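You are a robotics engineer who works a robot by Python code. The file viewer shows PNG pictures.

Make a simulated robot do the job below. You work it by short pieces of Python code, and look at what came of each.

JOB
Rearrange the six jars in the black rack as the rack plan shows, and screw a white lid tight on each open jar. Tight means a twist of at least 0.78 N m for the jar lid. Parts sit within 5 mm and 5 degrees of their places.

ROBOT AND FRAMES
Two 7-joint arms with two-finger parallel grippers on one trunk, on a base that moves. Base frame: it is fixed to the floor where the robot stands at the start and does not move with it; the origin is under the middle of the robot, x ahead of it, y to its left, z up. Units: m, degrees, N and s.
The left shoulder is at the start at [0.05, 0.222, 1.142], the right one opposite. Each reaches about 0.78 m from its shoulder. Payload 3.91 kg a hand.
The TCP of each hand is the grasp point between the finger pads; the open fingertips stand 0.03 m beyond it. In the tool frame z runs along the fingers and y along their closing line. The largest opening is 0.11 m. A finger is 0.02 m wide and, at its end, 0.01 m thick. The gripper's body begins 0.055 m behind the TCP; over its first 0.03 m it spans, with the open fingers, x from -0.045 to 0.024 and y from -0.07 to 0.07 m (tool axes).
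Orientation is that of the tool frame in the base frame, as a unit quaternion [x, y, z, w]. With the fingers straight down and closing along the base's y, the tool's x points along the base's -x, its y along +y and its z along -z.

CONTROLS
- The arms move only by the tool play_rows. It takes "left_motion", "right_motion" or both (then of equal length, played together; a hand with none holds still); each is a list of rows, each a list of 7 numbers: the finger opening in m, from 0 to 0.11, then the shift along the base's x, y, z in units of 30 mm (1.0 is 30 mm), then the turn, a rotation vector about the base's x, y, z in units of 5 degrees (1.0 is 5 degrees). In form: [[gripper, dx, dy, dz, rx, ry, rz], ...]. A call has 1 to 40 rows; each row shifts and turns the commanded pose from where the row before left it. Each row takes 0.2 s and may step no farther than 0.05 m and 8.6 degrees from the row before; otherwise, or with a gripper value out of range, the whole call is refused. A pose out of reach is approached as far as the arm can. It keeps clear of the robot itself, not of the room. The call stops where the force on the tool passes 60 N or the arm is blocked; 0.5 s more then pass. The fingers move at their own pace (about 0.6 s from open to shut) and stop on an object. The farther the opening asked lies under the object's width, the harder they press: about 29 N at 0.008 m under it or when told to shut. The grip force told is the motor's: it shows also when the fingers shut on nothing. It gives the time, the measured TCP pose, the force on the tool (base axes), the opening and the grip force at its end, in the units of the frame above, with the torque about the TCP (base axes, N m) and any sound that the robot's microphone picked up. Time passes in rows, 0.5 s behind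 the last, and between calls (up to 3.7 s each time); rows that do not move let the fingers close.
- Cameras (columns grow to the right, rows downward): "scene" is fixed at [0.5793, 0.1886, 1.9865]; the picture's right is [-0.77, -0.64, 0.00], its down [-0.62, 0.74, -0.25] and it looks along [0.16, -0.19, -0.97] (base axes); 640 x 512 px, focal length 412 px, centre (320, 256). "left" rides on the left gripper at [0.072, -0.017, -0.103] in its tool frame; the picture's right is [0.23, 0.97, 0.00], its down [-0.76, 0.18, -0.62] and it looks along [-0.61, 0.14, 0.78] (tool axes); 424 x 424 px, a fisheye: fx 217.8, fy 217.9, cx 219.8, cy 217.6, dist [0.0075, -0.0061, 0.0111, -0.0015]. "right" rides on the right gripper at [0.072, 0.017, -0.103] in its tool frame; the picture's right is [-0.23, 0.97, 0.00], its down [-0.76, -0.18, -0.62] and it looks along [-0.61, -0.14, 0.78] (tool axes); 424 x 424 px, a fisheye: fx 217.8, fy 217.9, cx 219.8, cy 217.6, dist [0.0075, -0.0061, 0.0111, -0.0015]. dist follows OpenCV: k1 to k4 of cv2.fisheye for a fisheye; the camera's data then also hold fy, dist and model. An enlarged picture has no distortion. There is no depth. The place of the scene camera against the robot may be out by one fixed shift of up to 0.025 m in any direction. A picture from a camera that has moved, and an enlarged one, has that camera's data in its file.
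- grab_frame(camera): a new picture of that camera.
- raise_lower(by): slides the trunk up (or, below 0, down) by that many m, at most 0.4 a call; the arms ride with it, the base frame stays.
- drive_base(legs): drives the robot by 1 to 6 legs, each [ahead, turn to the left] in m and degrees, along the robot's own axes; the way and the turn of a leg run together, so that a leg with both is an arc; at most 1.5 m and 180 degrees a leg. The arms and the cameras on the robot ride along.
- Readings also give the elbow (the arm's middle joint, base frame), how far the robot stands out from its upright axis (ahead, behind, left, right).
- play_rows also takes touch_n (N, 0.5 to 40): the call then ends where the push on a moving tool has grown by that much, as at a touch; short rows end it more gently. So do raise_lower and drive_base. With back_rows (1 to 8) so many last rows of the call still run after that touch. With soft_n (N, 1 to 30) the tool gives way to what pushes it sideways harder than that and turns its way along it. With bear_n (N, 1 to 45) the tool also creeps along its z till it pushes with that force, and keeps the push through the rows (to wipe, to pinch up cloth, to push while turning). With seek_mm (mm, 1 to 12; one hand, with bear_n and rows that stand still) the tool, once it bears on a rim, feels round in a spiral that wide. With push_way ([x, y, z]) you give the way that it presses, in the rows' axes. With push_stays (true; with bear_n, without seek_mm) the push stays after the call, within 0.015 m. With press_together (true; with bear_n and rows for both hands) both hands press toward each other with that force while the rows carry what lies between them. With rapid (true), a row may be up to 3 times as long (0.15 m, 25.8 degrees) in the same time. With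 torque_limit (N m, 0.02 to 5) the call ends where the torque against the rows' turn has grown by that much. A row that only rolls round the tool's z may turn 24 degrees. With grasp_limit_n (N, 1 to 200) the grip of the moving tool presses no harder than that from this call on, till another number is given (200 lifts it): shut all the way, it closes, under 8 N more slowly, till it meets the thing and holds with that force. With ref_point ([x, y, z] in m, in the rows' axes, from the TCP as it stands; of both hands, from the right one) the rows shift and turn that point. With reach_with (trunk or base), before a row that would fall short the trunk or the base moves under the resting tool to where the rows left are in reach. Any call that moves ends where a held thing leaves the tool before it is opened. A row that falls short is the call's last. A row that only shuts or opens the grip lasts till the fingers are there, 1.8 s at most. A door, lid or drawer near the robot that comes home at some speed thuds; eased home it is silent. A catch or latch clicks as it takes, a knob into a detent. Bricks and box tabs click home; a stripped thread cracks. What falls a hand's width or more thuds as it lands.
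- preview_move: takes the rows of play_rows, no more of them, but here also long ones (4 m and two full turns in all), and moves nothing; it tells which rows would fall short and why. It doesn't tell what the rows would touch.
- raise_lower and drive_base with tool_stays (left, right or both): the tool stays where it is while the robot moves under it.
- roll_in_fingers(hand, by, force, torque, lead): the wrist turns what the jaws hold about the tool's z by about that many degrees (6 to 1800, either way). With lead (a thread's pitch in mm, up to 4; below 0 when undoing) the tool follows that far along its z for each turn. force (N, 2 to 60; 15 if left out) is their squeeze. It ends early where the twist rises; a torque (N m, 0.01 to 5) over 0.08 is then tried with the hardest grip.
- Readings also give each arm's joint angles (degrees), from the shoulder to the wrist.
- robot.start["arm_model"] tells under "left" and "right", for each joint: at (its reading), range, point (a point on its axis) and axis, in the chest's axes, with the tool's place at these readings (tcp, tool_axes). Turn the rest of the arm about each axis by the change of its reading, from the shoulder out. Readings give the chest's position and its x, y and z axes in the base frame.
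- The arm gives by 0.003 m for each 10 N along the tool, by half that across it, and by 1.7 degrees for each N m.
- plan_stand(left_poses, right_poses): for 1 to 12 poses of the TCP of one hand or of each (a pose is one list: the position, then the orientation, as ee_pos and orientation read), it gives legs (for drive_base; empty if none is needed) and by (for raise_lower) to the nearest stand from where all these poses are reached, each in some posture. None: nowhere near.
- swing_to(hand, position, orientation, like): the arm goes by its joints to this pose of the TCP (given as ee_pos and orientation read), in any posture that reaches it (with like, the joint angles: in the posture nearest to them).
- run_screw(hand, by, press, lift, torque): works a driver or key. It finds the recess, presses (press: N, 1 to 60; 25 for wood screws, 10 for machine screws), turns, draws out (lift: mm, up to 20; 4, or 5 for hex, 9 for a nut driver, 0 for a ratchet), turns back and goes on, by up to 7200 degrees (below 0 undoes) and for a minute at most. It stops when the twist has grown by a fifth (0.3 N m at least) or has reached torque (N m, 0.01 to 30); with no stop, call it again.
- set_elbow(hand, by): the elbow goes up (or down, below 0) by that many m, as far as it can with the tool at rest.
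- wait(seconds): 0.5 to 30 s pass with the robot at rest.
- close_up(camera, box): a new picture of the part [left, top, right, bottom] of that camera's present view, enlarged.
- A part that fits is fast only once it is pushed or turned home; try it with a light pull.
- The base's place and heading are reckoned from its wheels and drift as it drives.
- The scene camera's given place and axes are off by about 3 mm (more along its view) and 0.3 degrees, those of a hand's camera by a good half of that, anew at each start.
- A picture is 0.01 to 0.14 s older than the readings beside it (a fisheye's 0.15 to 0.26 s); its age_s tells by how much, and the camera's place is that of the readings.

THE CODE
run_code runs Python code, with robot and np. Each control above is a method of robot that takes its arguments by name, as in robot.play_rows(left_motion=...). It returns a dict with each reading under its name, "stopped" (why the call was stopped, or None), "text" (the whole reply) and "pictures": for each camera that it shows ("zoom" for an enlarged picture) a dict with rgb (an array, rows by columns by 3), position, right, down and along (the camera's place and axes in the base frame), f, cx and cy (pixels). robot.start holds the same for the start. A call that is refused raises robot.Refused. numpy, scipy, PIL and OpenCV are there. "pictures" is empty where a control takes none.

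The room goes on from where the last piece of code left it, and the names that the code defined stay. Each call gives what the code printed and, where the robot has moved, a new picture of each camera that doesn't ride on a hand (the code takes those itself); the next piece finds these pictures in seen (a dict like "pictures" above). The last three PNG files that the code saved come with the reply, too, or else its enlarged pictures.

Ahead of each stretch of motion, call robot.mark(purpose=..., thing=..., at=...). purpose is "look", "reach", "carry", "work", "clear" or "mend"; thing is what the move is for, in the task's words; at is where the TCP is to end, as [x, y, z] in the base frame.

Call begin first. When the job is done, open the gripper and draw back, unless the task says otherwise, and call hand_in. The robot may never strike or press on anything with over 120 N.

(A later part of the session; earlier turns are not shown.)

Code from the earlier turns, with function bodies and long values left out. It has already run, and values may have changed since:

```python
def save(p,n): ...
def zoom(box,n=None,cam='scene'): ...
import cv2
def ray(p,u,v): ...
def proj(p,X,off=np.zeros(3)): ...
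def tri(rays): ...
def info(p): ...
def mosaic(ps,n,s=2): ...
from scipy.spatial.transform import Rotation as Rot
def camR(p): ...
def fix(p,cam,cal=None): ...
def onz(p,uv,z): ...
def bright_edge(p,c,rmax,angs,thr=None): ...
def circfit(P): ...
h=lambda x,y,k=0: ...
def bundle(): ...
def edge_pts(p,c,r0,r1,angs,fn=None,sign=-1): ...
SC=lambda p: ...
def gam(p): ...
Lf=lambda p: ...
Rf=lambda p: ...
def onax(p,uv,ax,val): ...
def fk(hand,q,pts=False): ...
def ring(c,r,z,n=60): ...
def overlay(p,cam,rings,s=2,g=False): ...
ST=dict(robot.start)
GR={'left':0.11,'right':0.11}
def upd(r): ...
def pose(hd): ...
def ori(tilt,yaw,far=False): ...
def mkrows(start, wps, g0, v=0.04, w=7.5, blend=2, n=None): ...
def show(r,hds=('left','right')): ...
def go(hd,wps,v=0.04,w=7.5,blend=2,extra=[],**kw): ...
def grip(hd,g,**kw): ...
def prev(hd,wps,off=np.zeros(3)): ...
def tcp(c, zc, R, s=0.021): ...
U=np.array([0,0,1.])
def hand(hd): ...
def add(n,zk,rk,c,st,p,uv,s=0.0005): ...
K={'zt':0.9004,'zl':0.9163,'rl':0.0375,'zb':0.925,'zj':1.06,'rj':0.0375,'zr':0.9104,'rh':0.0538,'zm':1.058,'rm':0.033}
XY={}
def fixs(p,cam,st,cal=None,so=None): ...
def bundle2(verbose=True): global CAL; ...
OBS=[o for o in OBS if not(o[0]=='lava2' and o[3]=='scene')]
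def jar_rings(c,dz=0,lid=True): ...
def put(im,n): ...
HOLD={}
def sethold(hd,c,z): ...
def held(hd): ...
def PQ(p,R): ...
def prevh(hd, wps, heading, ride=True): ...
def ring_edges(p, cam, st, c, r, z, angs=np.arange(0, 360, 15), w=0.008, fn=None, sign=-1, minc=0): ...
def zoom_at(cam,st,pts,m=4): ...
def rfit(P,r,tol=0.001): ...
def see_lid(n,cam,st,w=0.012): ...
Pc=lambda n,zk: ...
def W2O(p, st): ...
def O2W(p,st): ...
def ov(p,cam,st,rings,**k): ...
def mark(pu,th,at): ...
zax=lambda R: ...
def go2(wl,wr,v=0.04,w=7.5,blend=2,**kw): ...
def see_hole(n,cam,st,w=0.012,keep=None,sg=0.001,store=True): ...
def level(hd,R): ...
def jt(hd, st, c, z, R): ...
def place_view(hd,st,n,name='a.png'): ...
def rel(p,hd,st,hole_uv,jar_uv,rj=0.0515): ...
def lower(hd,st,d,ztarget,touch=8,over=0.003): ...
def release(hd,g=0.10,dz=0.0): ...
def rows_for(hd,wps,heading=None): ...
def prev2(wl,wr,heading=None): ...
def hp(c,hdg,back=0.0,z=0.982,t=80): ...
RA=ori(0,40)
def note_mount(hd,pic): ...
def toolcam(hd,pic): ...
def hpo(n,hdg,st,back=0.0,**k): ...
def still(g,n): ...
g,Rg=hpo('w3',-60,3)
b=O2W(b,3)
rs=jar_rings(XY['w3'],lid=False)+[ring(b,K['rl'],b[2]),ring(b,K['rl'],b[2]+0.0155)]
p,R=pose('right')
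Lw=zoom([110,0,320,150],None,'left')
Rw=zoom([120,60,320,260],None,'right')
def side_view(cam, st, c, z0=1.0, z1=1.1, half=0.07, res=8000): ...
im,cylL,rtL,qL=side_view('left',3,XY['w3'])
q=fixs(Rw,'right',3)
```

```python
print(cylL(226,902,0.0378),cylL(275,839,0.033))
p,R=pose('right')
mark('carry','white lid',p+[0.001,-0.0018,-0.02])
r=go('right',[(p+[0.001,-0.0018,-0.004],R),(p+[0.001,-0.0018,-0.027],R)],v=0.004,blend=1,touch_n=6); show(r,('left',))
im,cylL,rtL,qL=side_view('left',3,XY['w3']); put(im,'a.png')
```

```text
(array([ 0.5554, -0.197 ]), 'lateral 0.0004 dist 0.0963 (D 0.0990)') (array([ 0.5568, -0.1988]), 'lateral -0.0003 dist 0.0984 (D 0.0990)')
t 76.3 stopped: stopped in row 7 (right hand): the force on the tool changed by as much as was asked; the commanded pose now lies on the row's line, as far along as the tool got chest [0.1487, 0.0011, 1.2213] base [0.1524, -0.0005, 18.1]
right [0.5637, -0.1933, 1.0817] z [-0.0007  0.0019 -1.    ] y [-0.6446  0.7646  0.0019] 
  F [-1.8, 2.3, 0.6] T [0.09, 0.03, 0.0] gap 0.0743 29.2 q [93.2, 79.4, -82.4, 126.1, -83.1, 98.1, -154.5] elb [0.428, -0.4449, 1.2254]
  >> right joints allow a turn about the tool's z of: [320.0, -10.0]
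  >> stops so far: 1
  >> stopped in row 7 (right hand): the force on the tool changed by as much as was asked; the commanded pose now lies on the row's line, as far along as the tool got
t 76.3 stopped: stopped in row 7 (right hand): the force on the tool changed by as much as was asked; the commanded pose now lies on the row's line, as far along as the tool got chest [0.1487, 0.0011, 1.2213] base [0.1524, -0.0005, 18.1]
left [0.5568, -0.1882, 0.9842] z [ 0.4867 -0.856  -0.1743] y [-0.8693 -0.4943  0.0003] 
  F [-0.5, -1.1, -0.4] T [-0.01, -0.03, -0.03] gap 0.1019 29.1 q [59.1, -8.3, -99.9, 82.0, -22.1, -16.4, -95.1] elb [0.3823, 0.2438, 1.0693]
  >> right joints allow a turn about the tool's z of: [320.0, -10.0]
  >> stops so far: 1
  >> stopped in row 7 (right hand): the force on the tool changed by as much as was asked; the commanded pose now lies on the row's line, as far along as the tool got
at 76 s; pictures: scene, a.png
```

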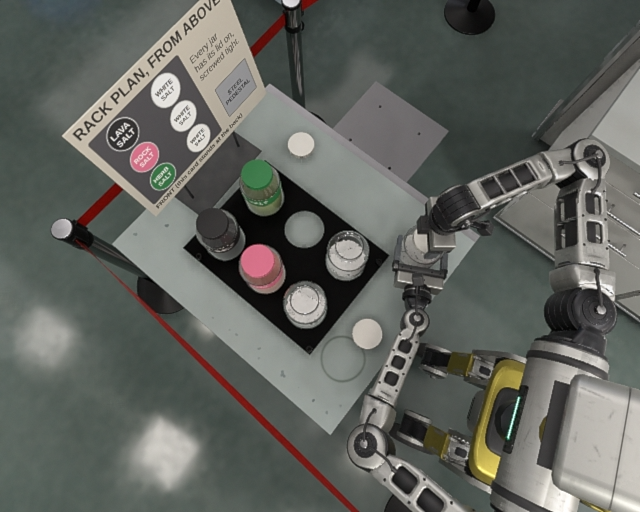

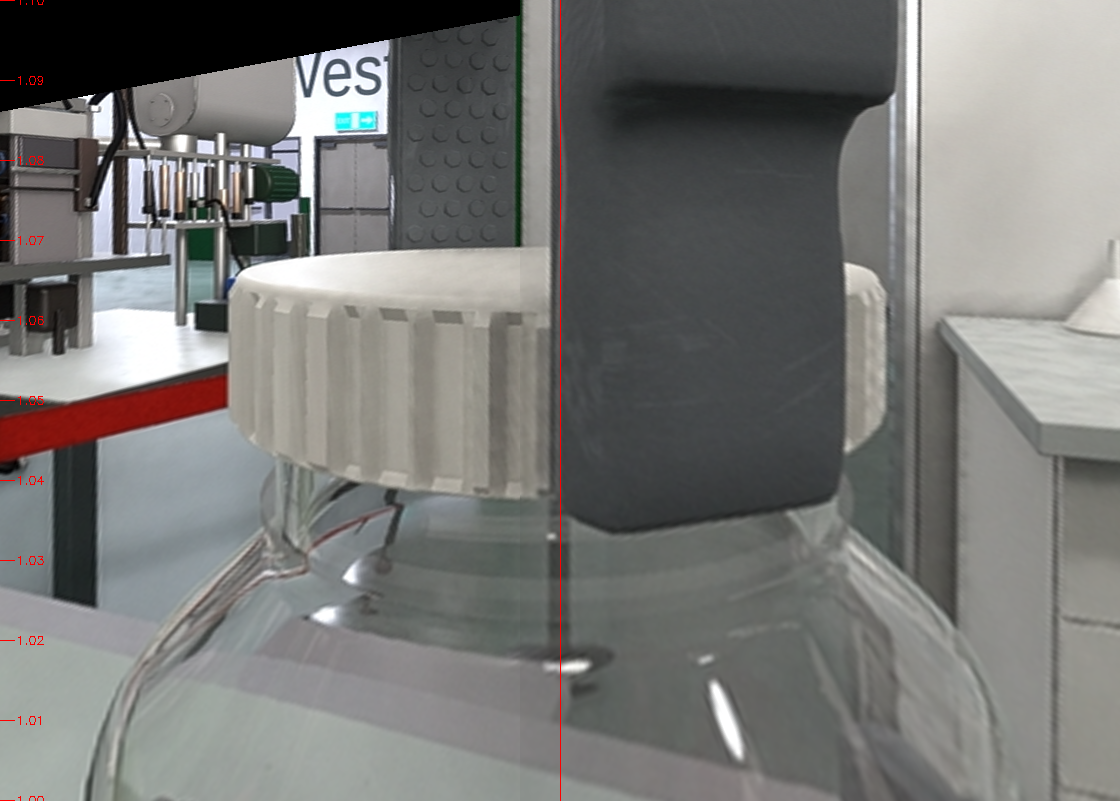

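```python
def turn(hd,steps,ref=True,**kw):
    p,R=pose(hd); o=HOLD[hd][0]; rp=R.apply(o)
    if abs(zax(R)[2])>0.99: rp[2]=0
    rows=[[GR[hd],0,0,0,0,0,-s/5] for s in steps]
    if ref: kw['ref_point']=[float(a) for a in rp]
    r=upd(robot.play_rows(**{hd+'_motion':rows},**kw)); show(r)
    print('turned cw',np.degrees(-(pose(hd)[1]*R.inv()).as_rotvec()[2])%360); return r
mark('work','white lid',pose('right')[0]-0.004*U)
try: r=turn('right',[6]+[12]*16+[5.5]*21,bear_n=5,torque_limit=0.35)
except robot.Refused as e:
    print(e); r=turn('right',[8.5]*30+[6]*10,bear_n=5,torque_limit=0.35)
im,cylL,rtL,qL=side_view('left',3,XY['w3']); put(im,'a.png')
```

```text
t 84.3 stopped: None chest [0.1487, 0.0012, 1.2214] base [0.1525, -0.0005, 18.1]
left [0.5578, -0.1906, 0.9839] z [ 0.4869 -0.8549 -0.1792] y [-0.869  -0.4949 -0.0001] 
  F [4.7, -2.0, -0.4] T [0.09, 0.03, -0.01] gap 0.1019 28.8 q [59.4, -8.5, -100.0, 81.6, -21.8, -16.4, -95.1] elb [0.3854, 0.2425, 1.0693]
right [0.5621, -0.1924, 1.0798] z [-0.0013  0.0043 -1.    ] y [-0.9984  0.0565  0.0015] 
  F [-3.8, 5.3, 5.2] T [0.01, 0.09, 0.07] gap 0.0743 28.9 q [83.0, 79.0, -72.0, 126.5, -84.3, 99.4, 159.4] elb [0.4283, -0.4425, 1.2189]
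  >> right joints allow a turn about the tool's z of: [10.0, -330.0]
  >> stops so far: 1
turned cw 313.3737087076599
at 84 s; pictures: scene, a.png
```

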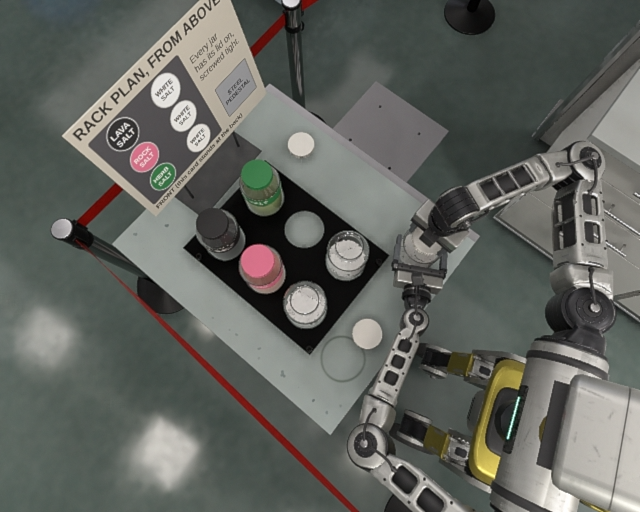

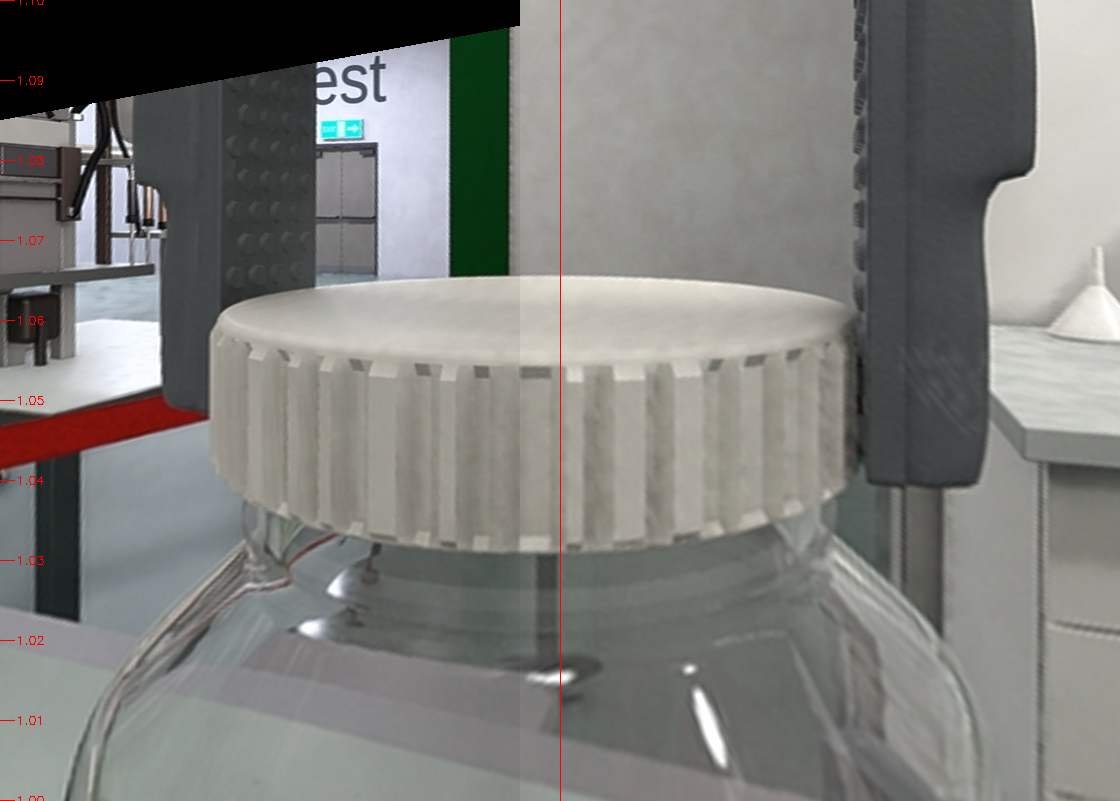

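```python
def rewind(hd,deg,shift=(0,0,0),g=0.087):
    n=int(np.ceil(deg/22)); z=zax(pose(hd)[1]); s=np.array(shift)/n/0.03
    rows=[[g,0,0,0,0,0,0]]+[[g,*map(float,s),0,0,deg/n/5]]*n+[[g,0,0,0,0,0,0],[0.0,0,0,0,0,0,0]]
    r=upd(robot.play_rows(**{hd+'_motion':rows})); GR[hd]=0.0; show(r); return r
mark('work','white lid',pose('right')[0]-0.001*U)
r=rewind('right',154,(-0.001,-0.001,0.0012))
HOLD['right']=(np.array([0,0,0.033]),np.array([0,0,-1.]))
if 0.072<ST['right_finger_gap']<0.078:
    r=turn('right',[5]*32,ref=False,bear_n=4,torque_limit=0.35)
im,cylL,rtL,qL=side_view('left',3,XY['w3']); put(im,'a.png')
```

```text
t 87.5 stopped: None chest [0.1488, 0.001, 1.2214] base [0.1525, -0.0005, 18.1]
left [0.5555, -0.1895, 0.9844] z [ 0.4882 -0.8547 -0.1762] y [-0.8684 -0.4959 -0.0004] 
  F [1.5, -0.8, 0.4] T [0.02, 0.06, 0.02] gap 0.1019 29.4 q [59.3, -8.4, -100.0, 81.9, -21.9, -16.4, -95.1] elb [0.3832, 0.2443, 1.069]
right [0.5619, -0.1926, 1.0785] z [-0.0027  0.0007 -1.    ] y [ 0.8718 -0.4898 -0.0027] 
  F [-1.9, 2.0, -0.2] T [0.02, 0.03, -0.05] gap 0.0738 28.9 q [80.0, 78.9, -68.8, 126.5, -84.6, 100.3, 5.5] elb [0.4303, -0.4453, 1.2179]
  >> left_mean force: [0.91, -0.63, -0.19]
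  >> right_mean force: [-1.28, 0.7, -0.14]
  >> right joints allow a turn about the tool's z of: [160.0, -170.0]
  >> stops so far: 1
t 89.4 stopped: stopped in row 7 (right hand): the torque grew by the amount asked; the commanded pose is now the measured one chest [0.1489, 0.0009, 1.2213] base [0.1524, -0.0005, 18.1]
left [0.5553, -0.1893, 0.9843] z [ 0.4887 -0.8543 -0.1773] y [-0.868  -0.4966  0.0003] 
  F [0.1, -0.1, -0.8] T [0.04, 0.09, 0.46] gap 0.1019 28.8 q [59.2, -8.3, -99.9, 82.1, -22.0, -16.6, -95.1] elb [0.3821, 0.2464, 1.0696]
right [0.5629, -0.1948, 1.0776] z [ 0.  0. -1.] y [ 0.5551 -0.8318  0.    ] 
  F [0.5, 0.3, 0.1] T [0.04, -0.03, -0.46] gap 0.0738 28.5 q [79.1, 78.9, -67.8, 126.5, -84.9, 100.5, 32.2] elb [0.431, -0.4456, 1.2158]
  >> right joints allow a turn about the tool's z of: [140.0, -200.0]
  >> stops so far: 1
  >> stopped in row 7 (right hand): the torque grew by the amount asked; the commanded pose is now the measured one
turned cw 26.952796016648005
at 89 s; pictures: scene, a.png
```

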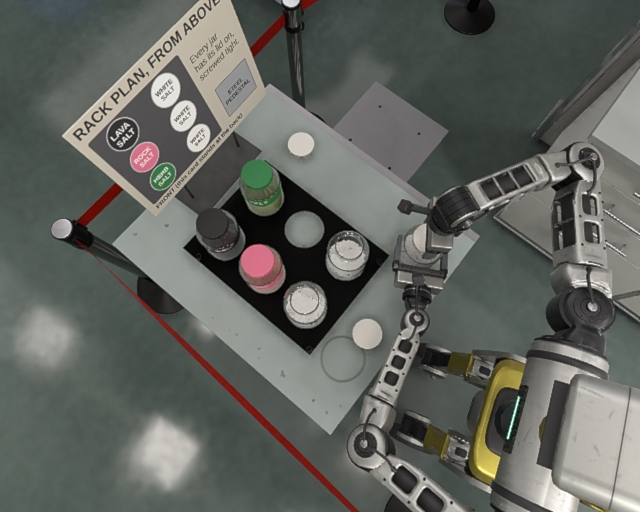

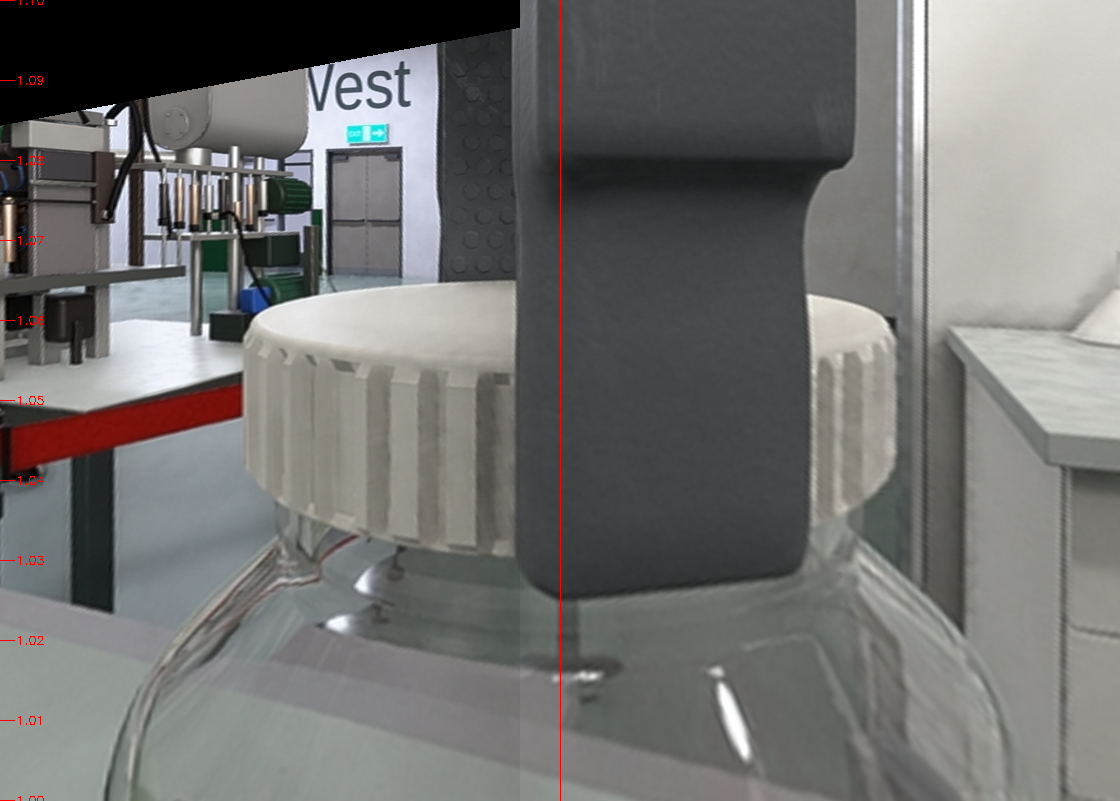

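```python
r=turn('right',[1.5]*5,ref=False,torque_limit=1.6)
```

```text
t 90.6 stopped: None chest [0.1489, 0.0008, 1.2214] base [0.1524, -0.0005, 18.1]
left [0.5546, -0.1896, 0.9842] z [ 0.4574 -0.8714 -0.1775] y [-0.8854 -0.4648  0.0003] 
  F [0.0, 1.2, -0.7] T [-0.1, -0.01, -0.61] gap 0.1019 29.1 q [59.7, -8.1, -99.9, 81.6, -22.0, -13.9, -94.9] elb [0.3856, 0.2474, 1.0694]
right [0.5613, -0.1944, 1.079] z [ 0.  0. -1.] y [ 0.4749 -0.8801  0.    ] 
  F [1.1, -1.6, 0.0] T [0.03, 0.0, 0.66] gap 0.0738 29.2 q [78.8, 79.0, -67.5, 126.7, -84.8, 100.5, 37.7] elb [0.431, -0.4456, 1.2158]
  >> right joints allow a turn about the tool's z of: [130.0, -210.0]
  >> stops so far: 1
turned cw 5.366513424971604
at 91 s; pictures: scene
```

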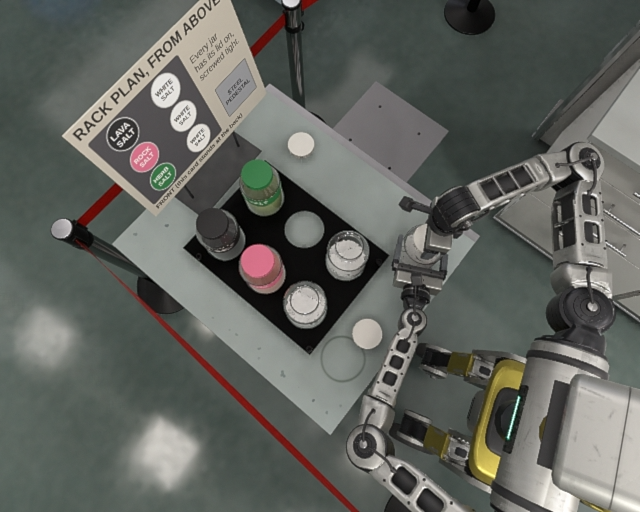

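```python
r=turn('right',[1.4]*5+[0,0],ref=False,torque_limit=0.7)
```

```text
t 92.4 stopped: None chest [0.149, 0.0008, 1.2214] base [0.1525, -0.0005, 18.1]
left [0.5549, -0.1893, 0.9842] z [ 0.4495 -0.8753 -0.1783] y [-0.8896 -0.4568 -0.0001] 
  F [0.7, 1.7, -0.9] T [0.02, -0.06, -0.96] gap 0.1019 29.0 q [59.8, -8.0, -99.9, 81.3, -22.0, -13.1, -94.9] elb [0.3854, 0.2479, 1.0719]
right [0.5618, -0.1944, 1.0789] z [-0.0023  0.0016 -1.    ] y [ 0.373  -0.9278 -0.0023] 
  F [0.3, -1.7, -0.9] T [0.0, -0.03, 0.93] gap 0.0738 29.1 q [78.7, 78.8, -67.4, 126.5, -84.8, 100.6, 44.2] elb [0.431, -0.443, 1.213]
  >> left_mean force: [0.57, 1.16, 0.01]
  >> right_mean force: [-0.97, -1.1, 0.21]
  >> right joints allow a turn about the tool's z of: [120.0, -210.0]
  >> stops so far: 1
turned cw 6.449411288017428
at 92 s; pictures: scene
```

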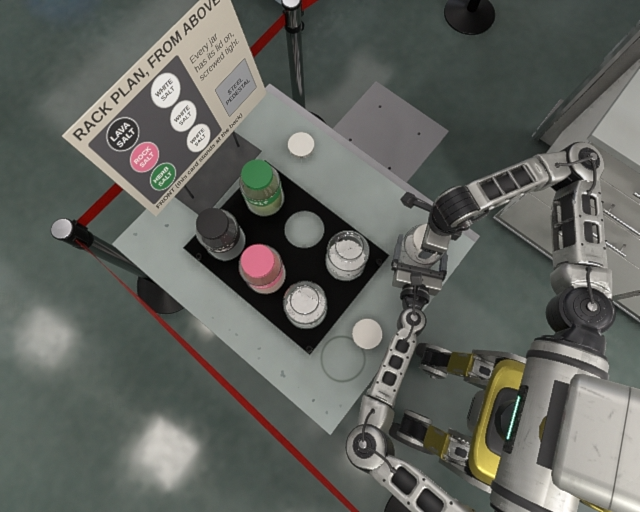

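```python
def poses_of(hd,rows):
    p,R=pose(hd);out=[]
    for r_ in rows:
        p=p+np.array(r_[1:4])*0.03;R=Rot.from_rotvec(np.radians(np.array(r_[4:])*5))*R;out.append((p,R,max(r_[0],0.075)))
    return out
def hand_pts(hd,p,R,g):
    s=0.017 if hd=='right' else -0.017
    P=[[x,y*(g/2+t),z] for x in(-.011,.011) for y in(-1,1) for t,z in((0.0,0.03),(0.01,0.03),(0.014,0.0),(0.016,-0.03),(0.018,-0.055))]
    P+=[[x,y,z] for x in(-.026,.026) for y in(-.064,-.03,0,.03,.064) for z in(-.055,-.08,-.11)]
    P+=[[-.048,y,z] for y in(-.016,.016) for z in(-.07,-.11)]
    P+=[[x,s+y,z] for x,z in((.058,-.112),(.085,-.09),(.102,-.113),(.076,-.134)) for y in(-.018,.018)]
    P+=[[.04*np.cos(a),.04*np.sin(a),z] for a in np.arange(0,6.28,.785) for z in(-.13,-.19,-.22)]
    return p+R.apply(np.array(P))
def jar_clear(P,c,dz=0):
    r=np.hypot(*(P[:,:2]-c[:2]).T); z=P[:,2]-dz
    return min(np.hypot(np.maximum(r-0.052,0),np.maximum(z-1.022,0)).min(),np.hypot(np.maximum(r-0.038,0),np.maximum(z-1.063,0)).min())
def check(a,b,jars,st):
    A=[hand_pts('left',*q) for q in poses_of('left',a)];B=[hand_pts('right',*q) for q in poses_of('right',b)]
    print('hand-hand',np.round([np.linalg.norm(x[:,None]-y[None],axis=2).min() for x,y in zip(A,B)],2))
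    for n in jars:
        c=W2O(np.r_[XY[n],0],st); print(n,'L',round(min(jar_clear(x,c) for x in A),3),'R',round(min(jar_clear(x,c) for x in B),3),end=' | ')
    print('\nmin z',min(x[:,2].min() for x in A),min(x[:,2].min() for x in B))
    if len(a)<=40: print(robot.preview_move(left_motion=a,right_motion=b)['text'])
def pad(a,b):
    n=max(len(a),len(b)); return a+still(a[-1][0],n-len(a)),b+still(b[-1][0],n-len(b))
def play2(a,b,**kw):
    r=upd(robot.play_rows(left_motion=a,right_motion=b,**kw));GR['left']=a[-1][0];GR['right']=b[-1][0];show(r);return r
mark('clear','white lid',pose('right')[0]+0.06*U)
r=play2([[0.0,0,0,0,0,0,0],[0.11,0,0,0,0,0,0]],still(0.095,2))
RB=ori(0,-60); gB=W2O(np.r_[XY['lidB'],K['zt']+0.032],3); p,R=pose('right'); pl0,Rl0=pose('left')
WL=[(pl0-0.075*zax(Rl0),Rl0),([0.49,-0.02,1.005],ori(80,-60,True)),([0.505,0.13,1.01],ori(80,-62,True)),([0.57,0.21,1.008],ori(80,-65,True)),hpo('w1',-65,3,0.10)]
WR=[(p+0.045*U,R),(p+[-0.005,0.03,0.085],ori(0,-125)),(gB+[0.005,-0.06,0.21],ori(0,-75)),(gB+0.15*U,RB),(gB+0.06*U,RB)]
a,b=pad(mkrows(pose('left'),WL,0.11,0.04,7.5,2),mkrows(pose('right'),WR,0.095,0.04,7.5,2))
check(a,b,['w1','hFR','hML'],3)
```

```text
t 93.4 stopped: None chest [0.1489, 0.0009, 1.2214] base [0.1524, -0.0005, 18.1]
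left [0.5549, -0.1899, 0.9842] z [ 0.4799 -0.8592 -0.1773] y [-0.873  -0.4878  0.0012] 
  F [0.1, -0.6, -0.6] T [-0.01, 0.0, -0.02] gap 0.1102 0.1 q [59.3, -8.3, -99.9, 81.9, -22.0, -15.8, -95.0] elb [0.3833, 0.2467, 1.0689]
right [0.5631, -0.1951, 1.0782] z [ 0.  0. -1.] y [ 0.3408 -0.9402  0.    ] 
  F [-0.3, 0.3, -0.7] T [0.04, 0.01, -0.01] gap 0.0947 0.1 q [78.7, 78.8, -67.4, 126.4, -84.8, 100.6, 45.9] elb [0.431, -0.443, 1.213]
  >> left_mean force: [0.18, 0.65, 0.14]
  >> right_mean force: [-0.09, -0.4, -0.16]
  >> left joints allow a turn about the tool's z of: [140.0, -170.0]
  >> right joints allow a turn about the tool's z of: [120.0, -210.0]
  >> stops so far: 1
hand-hand [0.03 0.06 0.1  0.11 0.13 0.15 0.16 0.17 0.18 0.19 0.2  0.22 0.18 0.15
 0.1  0.07 0.06 0.06 0.06]
w1 L 0.042 R 0.054 | hFR L 0.061 R 0.079 | hML L 0.099 R 0.191 | 
min z 0.951686923514132 0.961190821911056
every row is in reach
at 93 s; pictures: scene
```

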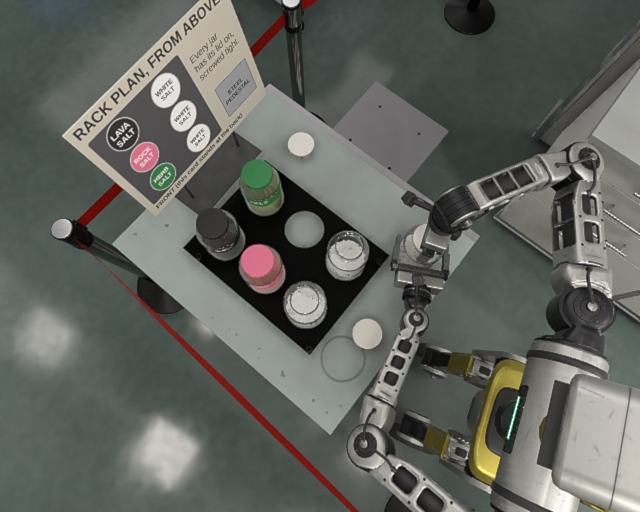

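```python
mark('reach','white lid',gB)
r=play2(a,b)
pl=hand('left');pr=hand('right');mosaic([pl,pr],'a.png'); note_mount('left',pl);note_mount('right',pr)
pB=see_lid('lidB','right',3); pB2=see_lid('lidB','left',3)
```

```text
t 98.2 stopped: None chest [0.1496, -0.001, 1.2218] base [0.1525, -0.0005, 18.1]
left [0.6426, 0.2012, 1.0003] z [ 0.415  -0.8928 -0.175 ] y [-0.907  -0.4212 -0.002 ] 
  F [0.0, 0.2, 0.8] T [-0.01, 0.05, -0.03] gap 0.1102 0.0 q [62.0, 34.9, -79.9, 72.1, -21.6, 45.1, -98.2] elb [0.2941, 0.4444, 1.1023]
right [0.5259, 0.0525, 0.993] z [-0.001  -0.0017 -1.    ] y [ 0.8638  0.5038 -0.0017] 
  F [-0.8, 0.6, -0.3] T [-0.03, 0.03, -0.01] gap 0.0947 0.1 q [83.6, 29.4, -90.3, 111.9, -96.4, 89.0, -19.4] elb [0.5608, -0.2341, 1.1925]
  >> left joints allow a turn about the tool's z of: [90.0, -310.0]
  >> right joints allow a turn about the tool's z of: [190.0, -150.0]
  >> stops so far: 1
lidB right [-0.0004 -0.0013] 24 24
lidB left [ 0.0014 -0.0004] 12 12
at 98 s; pictures: scene, a.png
```

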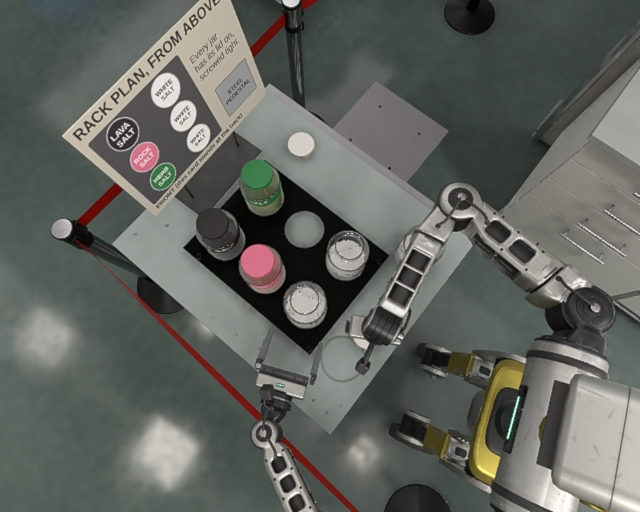

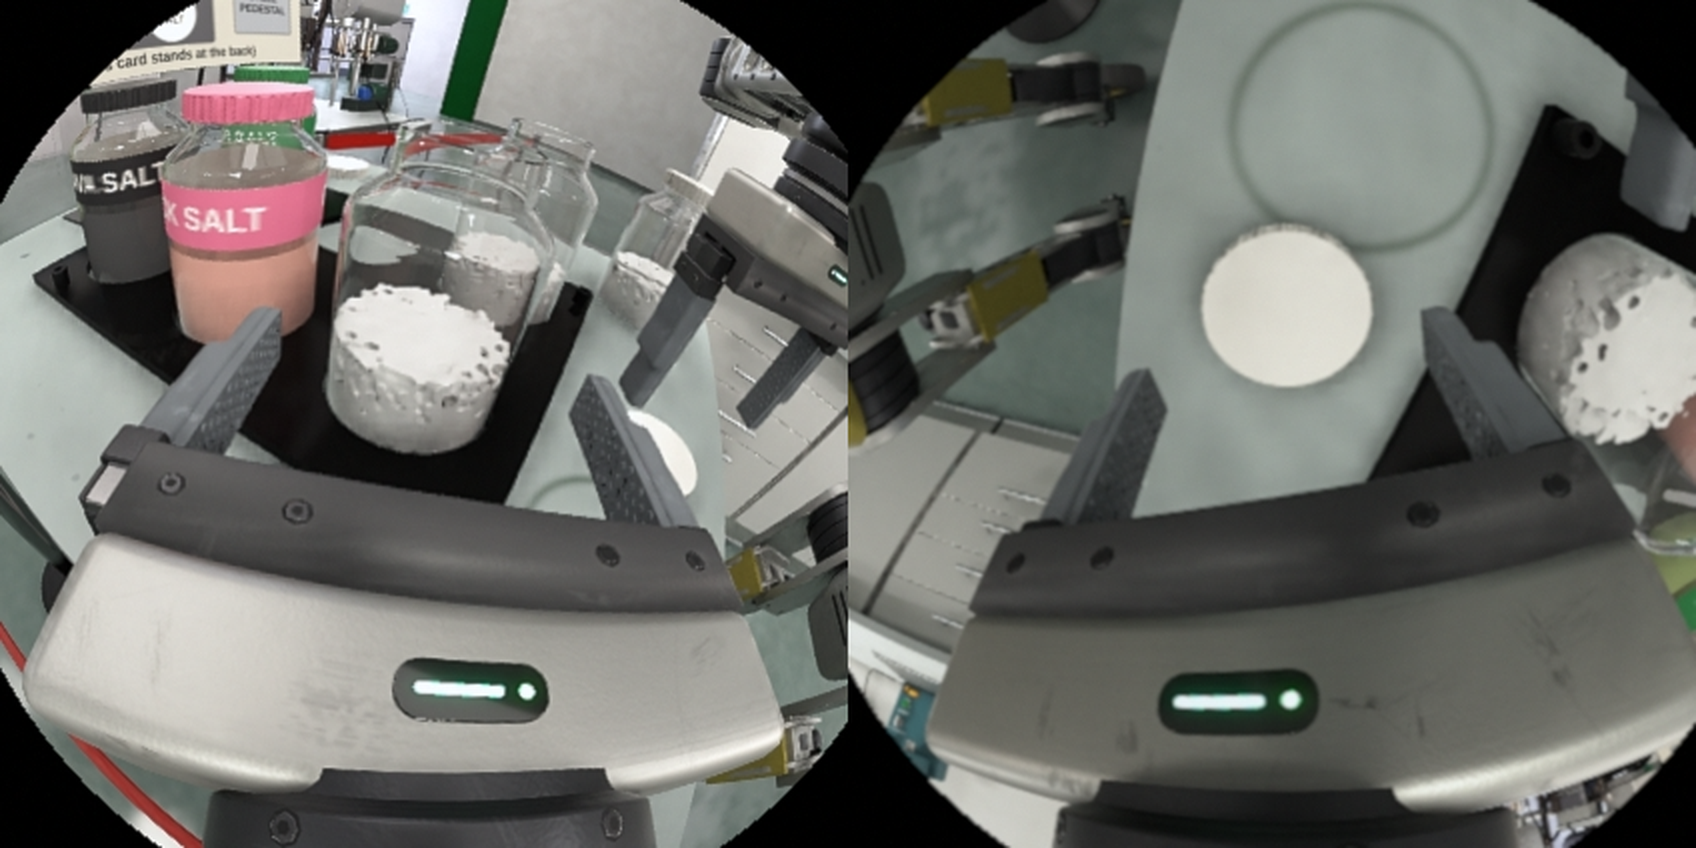

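```python
def tc_world(hd,pic):
    # picture with its pose rebuilt from the present TCP reading (so offsets to the TCP are noise-free)
    p,R=pose(hd); q=toolcam(hd,pic); q['position']=p+R.apply(q['position'])
    for k in('right','down','along'): q[k]=R.apply(q[k])
    return q
e=[o for o in OBS if o[5] is pB][0][6]
c,rr,_=circfit(onz(tc_world('right',pB),e,K['zl'])); print(c,rr,gB,pose('right')[0])
gB=np.r_[c,K['zt']+0.0325]
r=go('right',[(gB+0.02*U,RB),(gB,RB)],v=0.02)
if abs(ST['right_wrist_force'][2])<4: r=grip('right',0.0)
def lid_in_hand(hd):
    Rz=zoom([140,140,300,270],None,hd); note_mount(hd,Rz); p,R=pose(hd); q=toolcam(hd,Rz); z=p[2]-K['zl']-0.001
    u=proj(q,[0,0,z])[0]; e=edge_pts(Rz,u,115,165,np.r_[np.arange(35,140,10),np.arange(205,330,10)])
    c,ok=rfit(onz(q,e,z),0.0376); print('lid in hand',c,ok.sum(),len(ok),circfit(onz(q,e[ok],z))); return c,Rz
c,Rz=lid_in_hand('right')
HOLD['right']=(np.array([c[0],0,pose('right')[0][2]-K['zt']]),np.array([0,0,-1.]))
im,cylL,rtL,qL=side_view('left',3,XY['w1'],z0=0.96,z1=1.07); put(im,'a.png'); mosaic([Rz],'b.png',1)
```

```text
[0.5276 0.0484] 0.037658834693828205 [0.5285 0.0508 0.9312] [0.5259 0.0525 0.993 ]
t 99.8 stopped: None chest [0.1497, -0.001, 1.2223] base [0.1524, -0.0005, 18.1]
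right [0.5291, 0.0473, 0.9301] z [ 0.0017 -0.001  -1.    ] y [0.866 0.5   0.001] 
  F [0.1, -0.3, -0.1] T [0.02, -0.01, -0.01] gap 0.0947 0.1 q [78.1, 29.9, -96.1, 109.4, -104.0, 82.2, -20.6] elb [0.5558, -0.2363, 1.1633]
  >> right joints allow a turn about the tool's z of: [210.0, -150.0]
  >> stops so far: 1
t 100.8 stopped: None chest [0.1497, -0.001, 1.2223] base [0.1525, -0.0005, 18.1]
right [0.5289, 0.047, 0.93] z [ 0.0017 -0.001  -1.    ] y [0.866 0.5   0.001] 
  F [-0.3, 0.1, -0.4] T [0.0, 0.03, -0.01] gap 0.0739 28.8 q [78.1, 29.9, -96.2, 109.5, -104.1, 82.2, -20.5] elb [0.5558, -0.2363, 1.1633]
  >> left_mean force: [0.0, 0.11, 0.36]
  >> right_mean force: [0.24, -0.08, 0.2]
  >> right joints allow a turn about the tool's z of: [210.0, -150.0]
  >> stops so far: 1
lid in hand [ 0.0027 -0.0001] 12 24 (array([ 0.0026, -0.    ]), np.float64(0.03768548073985535), np.float64(0.00042306549395568086))
at 101 s; pictures: scene, a.png, b.png
```

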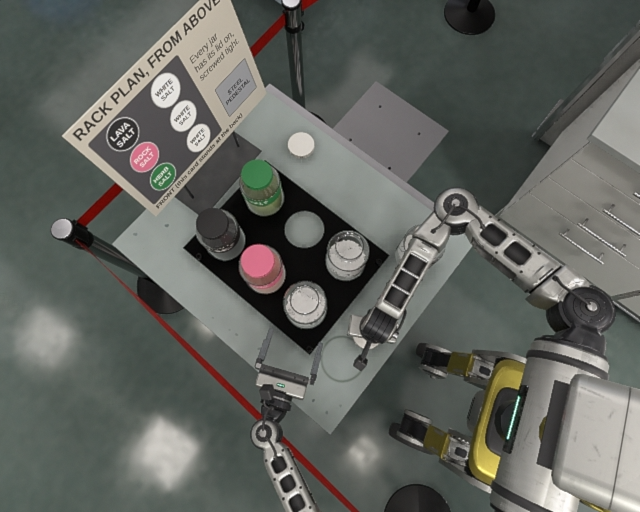

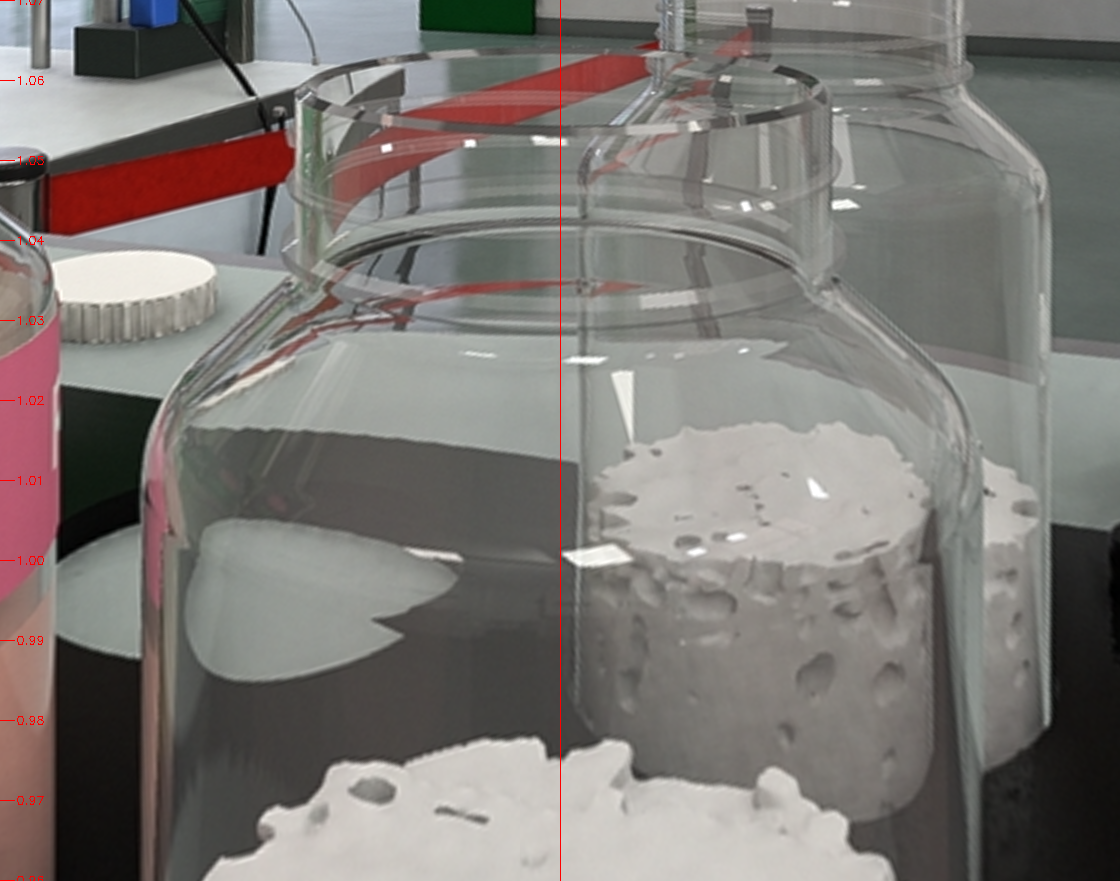

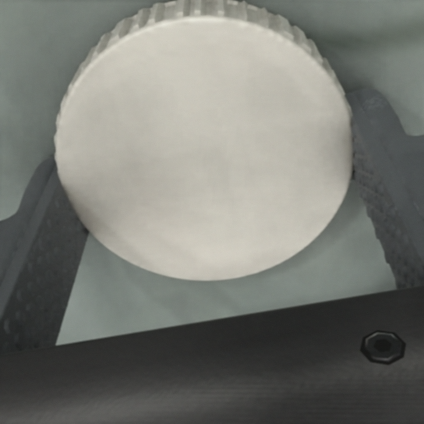

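```python
p,R=pose('right'); RB2=ori(0,40)
WR=[(p+0.08*U,ori(0,-45)),(p+[0.015,0,0.165],ori(0,-10)),(p+[0.07,0.02,0.195],ori(0,18)),jt('right',3,XY['w1'],1.09,RB2),jt('right',3,XY['w1'],1.068,RB2)]
b=mkrows(pose('right'),WR,0.0,0.035,7.5,2)
a=mkrows(pose('left'),[hpo('w1',-65,3)],0.11,0.016,7.5,2); a=still(0.11,len(b)-len(a))+a
check(a,b,['w1','hFR','hML'],3)
mark('carry','white lid',jt('right',3,XY['w1'],1.05,RB2)[0])
r=play2(a,b)
if np.linalg.norm(ST['left_wrist_force'])<3.5: r=grip('left',0.0)
im,cylL,rtL,qL=side_view('left',3,XY['w1']); put(im,'a.png')
Rw=zoom([120,60,320,260],None,'right'); mosaic([Rw],'b.png')
```

```text
hand-hand [0.05 0.05 0.07 0.07 0.07 0.07 0.07 0.08 0.08 0.08 0.09 0.09 0.08 0.07
 0.05 0.04 0.03]
w1 L 0.003 R 0.006 | hFR L 0.076 R 0.075 | hML L 0.024 R 0.069 | 
min z 0.9486210820687684 0.9110252716185065
every row is in reach
t 104.6 stopped: None chest [0.1497, -0.001, 1.2223] base [0.1525, -0.0005, 18.1]
left [0.6888, 0.1106, 0.9842] z [ 0.4115 -0.8945 -0.1751] y [-0.9086 -0.4177 -0.0016] 
  F [-0.5, -0.1, -0.2] T [0.01, -0.01, 0.02] gap 0.1102 0.1 q [61.9, 18.0, -80.3, 60.0, -24.4, 40.3, -97.7] elb [0.3487, 0.375, 1.0897]
right [0.6923, 0.1047, 1.1001] z [-0.0044  0.0005 -1.    ] y [-0.6411  0.7674  0.0032] 
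  F [-0.3, -0.6, 0.2] T [-0.01, 0.02, 0.02] gap 0.0739 29.5 q [94.3, 13.1, -83.3, 60.7, -89.9, 98.8, -153.6] elb [0.5629, -0.1449, 1.2468]
  >> left joints allow a turn about the tool's z of: [90.0, -310.0]
  >> right joints allow a turn about the tool's z of: [320.0, -10.0]
  >> stops so far: 1
t 105.9 stopped: None chest [0.1496, -0.0011, 1.2223] base [0.1525, -0.0005, 18.1]
left [0.6887, 0.1111, 0.9848] z [ 0.4136 -0.8932 -0.1765] y [-0.9074 -0.4203  0.0009] 
  F [-0.3, -1.4, -0.5] T [-0.27, -0.14, -0.03] gap 0.1026 28.9 q [61.9, 18.1, -80.2, 60.2, -24.5, 40.2, -97.5] elb [0.3486, 0.3795, 1.0888]
  >> left_mean force: [-0.54, -0.79, -0.05]
  >> right_mean force: [0.02, -0.04, 0.11]
  >> left joints allow a turn about the tool's z of: [90.0, -310.0]
  >> stops so far: 1
at 106 s; pictures: scene, a.png, b.png
```

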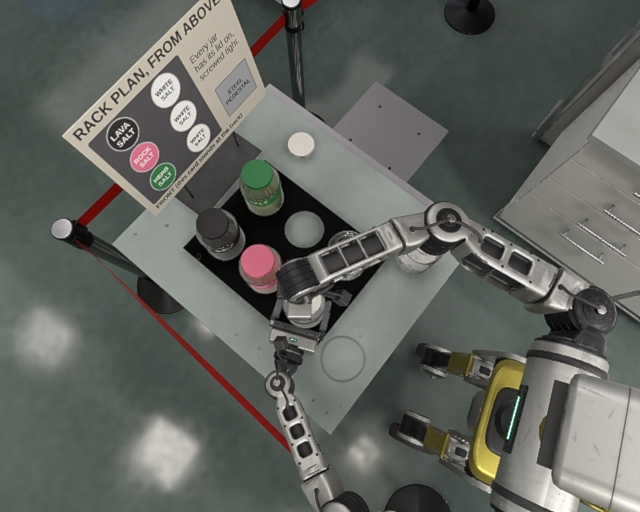

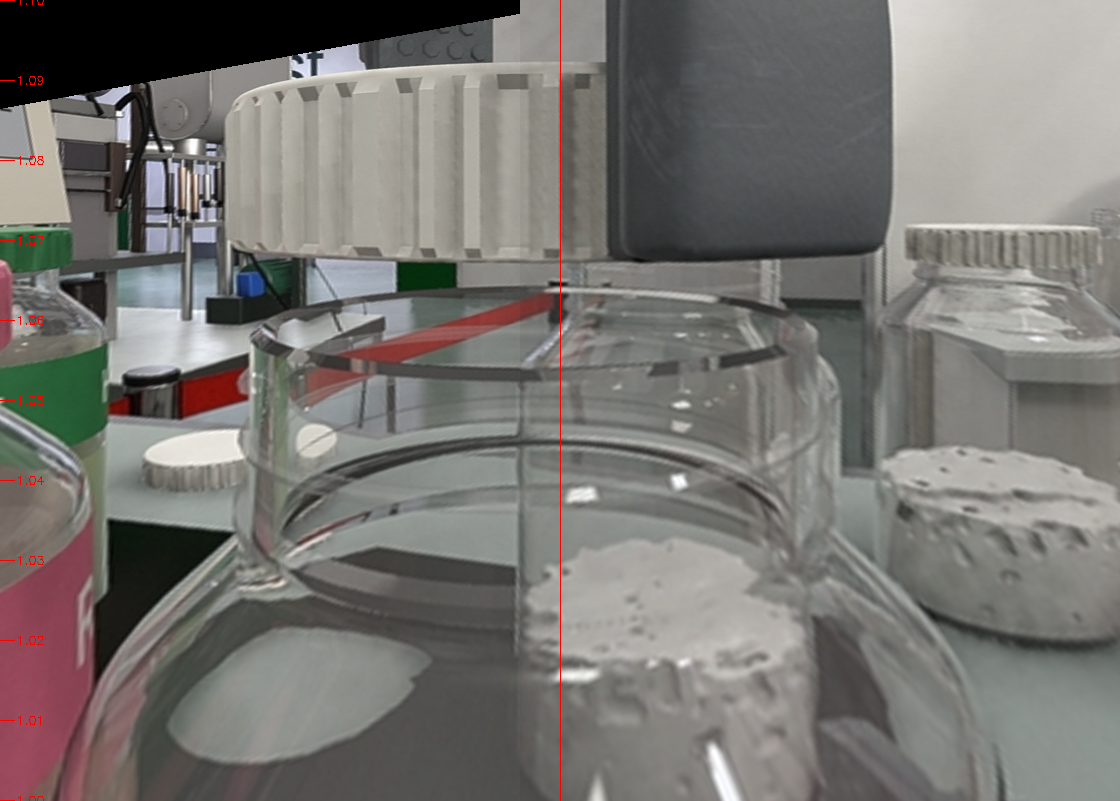

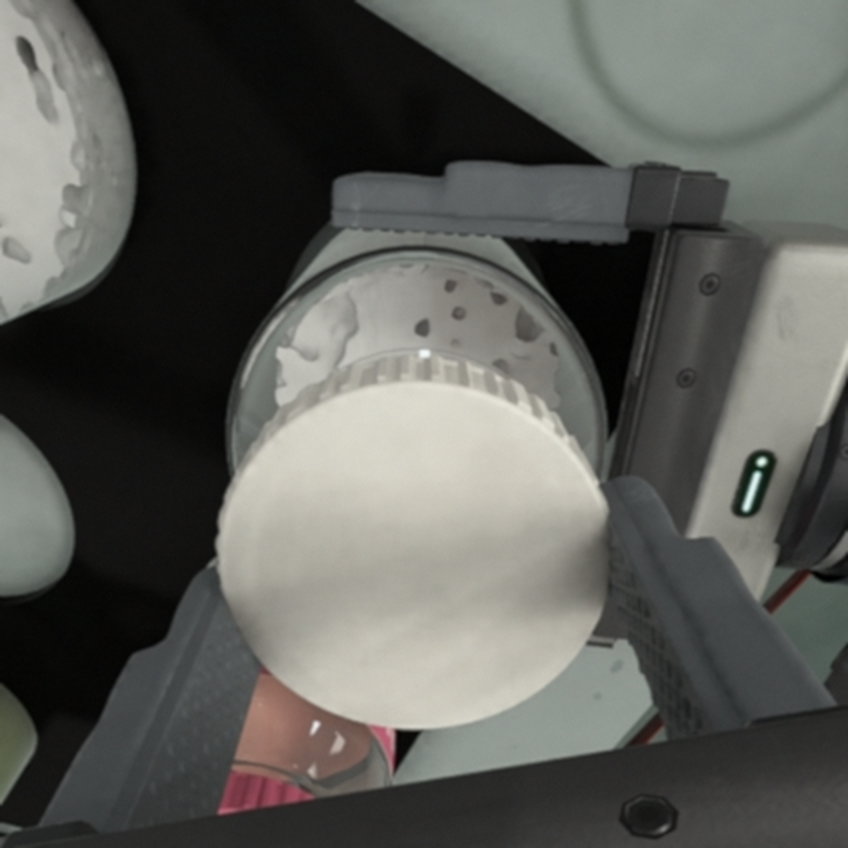

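```python
q=fixs(Rw,'right',3)
cl=circfit(onz(q,[h(*a) for a in [(222,545),(247,470),(320,404),(415,380),(510,403),(580,468),(585,635),(510,703),(418,728),(322,705),(258,650)]],ST['right_ee_pos'][2]-0.016)); print('lid',cl)
for z in (1.012,1.014,1.016): 
    cs=circfit(onz(q,[h(*a) for a in [(231,475),(226,425),(243,352),(292,288),(355,254),(415,246),(478,257),(545,298),(590,358),(608,435)]],z));print('shoulder',z,cs)
print(cylL(250,818,0.033),cylL(225,885,0.0378),rtL)
```

```text
lid (array([0.6908, 0.0963]), np.float64(0.03681868515993321), np.float64(0.0003257601767777426))
shoulder 1.012 (array([0.695 , 0.0984]), np.float64(0.05251146976205584), np.float64(0.0002604772846792501))
shoulder 1.014 (array([0.6943, 0.0981]), np.float64(0.051957892944674545), np.float64(0.0002577313286641673))
shoulder 1.016 (array([0.6936, 0.0977]), np.float64(0.051404316127299364), np.float64(0.0002549853726490806))
(array([0.6936, 0.0991]), 'lateral -0.0029 dist 0.0982 (D 0.0994)') (array([0.6914, 0.0982]), 'lateral -0.0005 dist 0.0986 (D 0.0994)') [-0.9732 -0.2299  0.    ]
at 106 s; pictures: none, as the robot has not moved
```

```python
p,R=pose('right'); d=np.array([0.0021,0.0009,0])
mark('carry','white lid',p+d-0.018*U)
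r=go('right',[(p+d-0.004*U,RB2),(p+d-0.025*U,RB2)],v=0.004,blend=1,touch_n=6)
im,cylL,rtL,qL=side_view('left',3,XY['w1']); put(im,'a.png')
```

```text
t 108.0 stopped: stopped in row 8 (right hand): the force on the tool changed by as much as was asked; the commanded pose now lies on the row's line, as far along as the tool got chest [0.1496, -0.001, 1.2223] base [0.1524, -0.0005, 18.1]
right [0.6935, 0.1067, 1.0808] z [-0.0019 -0.0007 -1.    ] y [-0.6397  0.7686  0.0007] 
  F [-0.1, -0.4, 0.8] T [-0.01, -0.03, -0.03] gap 0.0739 29.1 q [92.6, 12.9, -84.1, 60.6, -90.8, 97.0, -153.7] elb [0.5619, -0.1471, 1.2374]
  >> right joints allow a turn about the tool's z of: [320.0, -10.0]
  >> stops so far: 1
  >> stopped in row 8 (right hand): the force on the tool changed by as much as was asked; the commanded pose now lies on the row's line, as far along as the tool got
at 108 s; pictures: scene, a.png
```

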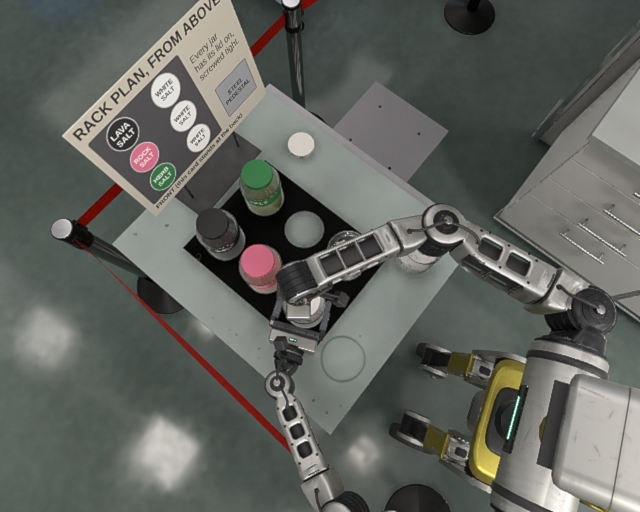

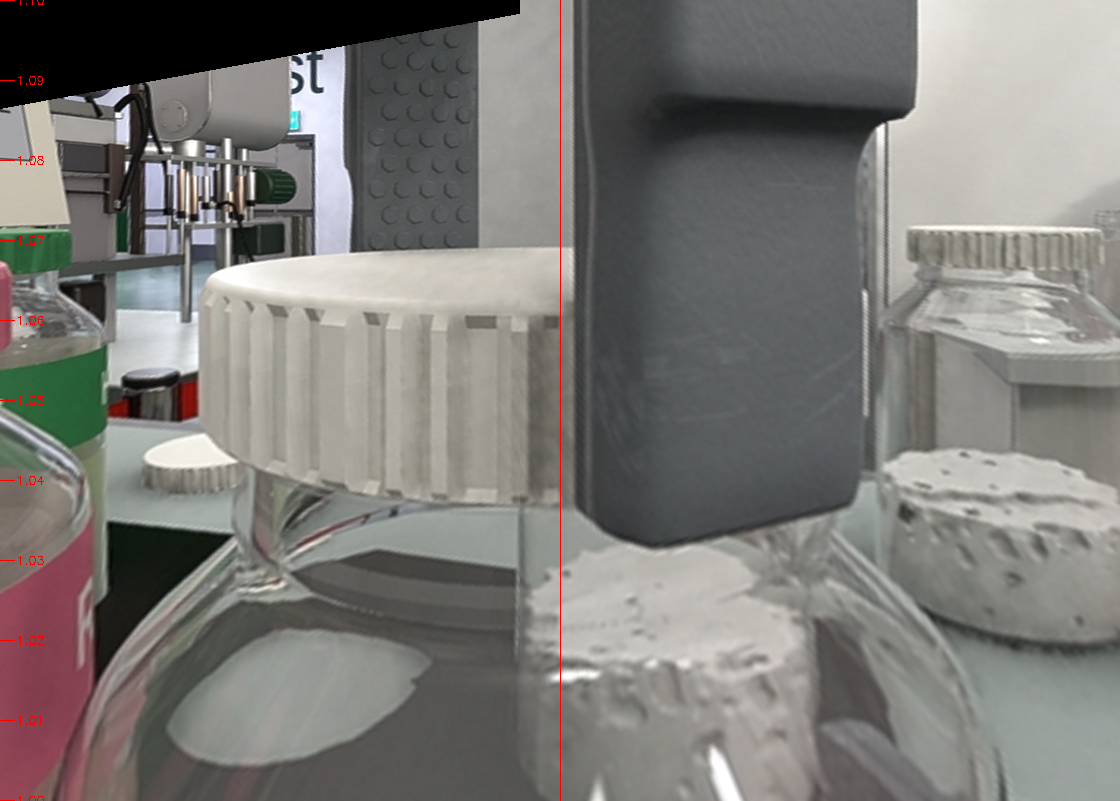

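```python
HOLD['right']=(np.array([0.0022,0,0.031]),np.array([0,0,-1.]))
cen=pose('right')[0]+pose('right')[1].apply([0.0022,0,0])
mark('work','white lid',pose('right')[0]-0.004*U)
r=turn('right',[7]+[14]*17+[11]+[6]*9,bear_n=4,torque_limit=0.35)
im,cylL,rtL,qL=side_view('left',3,XY['w1']); put(im,'a.png')
```

```text
t 114.0 stopped: None chest [0.1494, -0.001, 1.2223] base [0.1525, -0.0005, 18.1]
left [0.6886, 0.1115, 0.9848] z [ 0.416  -0.8928 -0.1728] y [-0.9063 -0.4226  0.0015] 
  F [0.3, 0.7, 0.3] T [-0.05, -0.11, 0.02] gap 0.1026 29.0 q [61.8, 18.0, -80.2, 60.1, -24.4, 40.4, -97.6] elb [0.3491, 0.3772, 1.0892]
right [0.6928, 0.1081, 1.078] z [-0.0042 -0.0014 -1.    ] y [-1.     -0.0014  0.0042] 
  F [-2.9, -0.5, 2.0] T [-0.01, 0.05, 0.05] gap 0.0739 28.7 q [91.3, 12.8, -82.4, 61.2, -92.6, 97.7, 156.5] elb [0.5602, -0.1461, 1.2296]
  >> right joints allow a turn about the tool's z of: [10.0, -320.0]
  >> stops so far: 1
turned cw 309.68960343482627
at 114 s; pictures: scene, a.png
```

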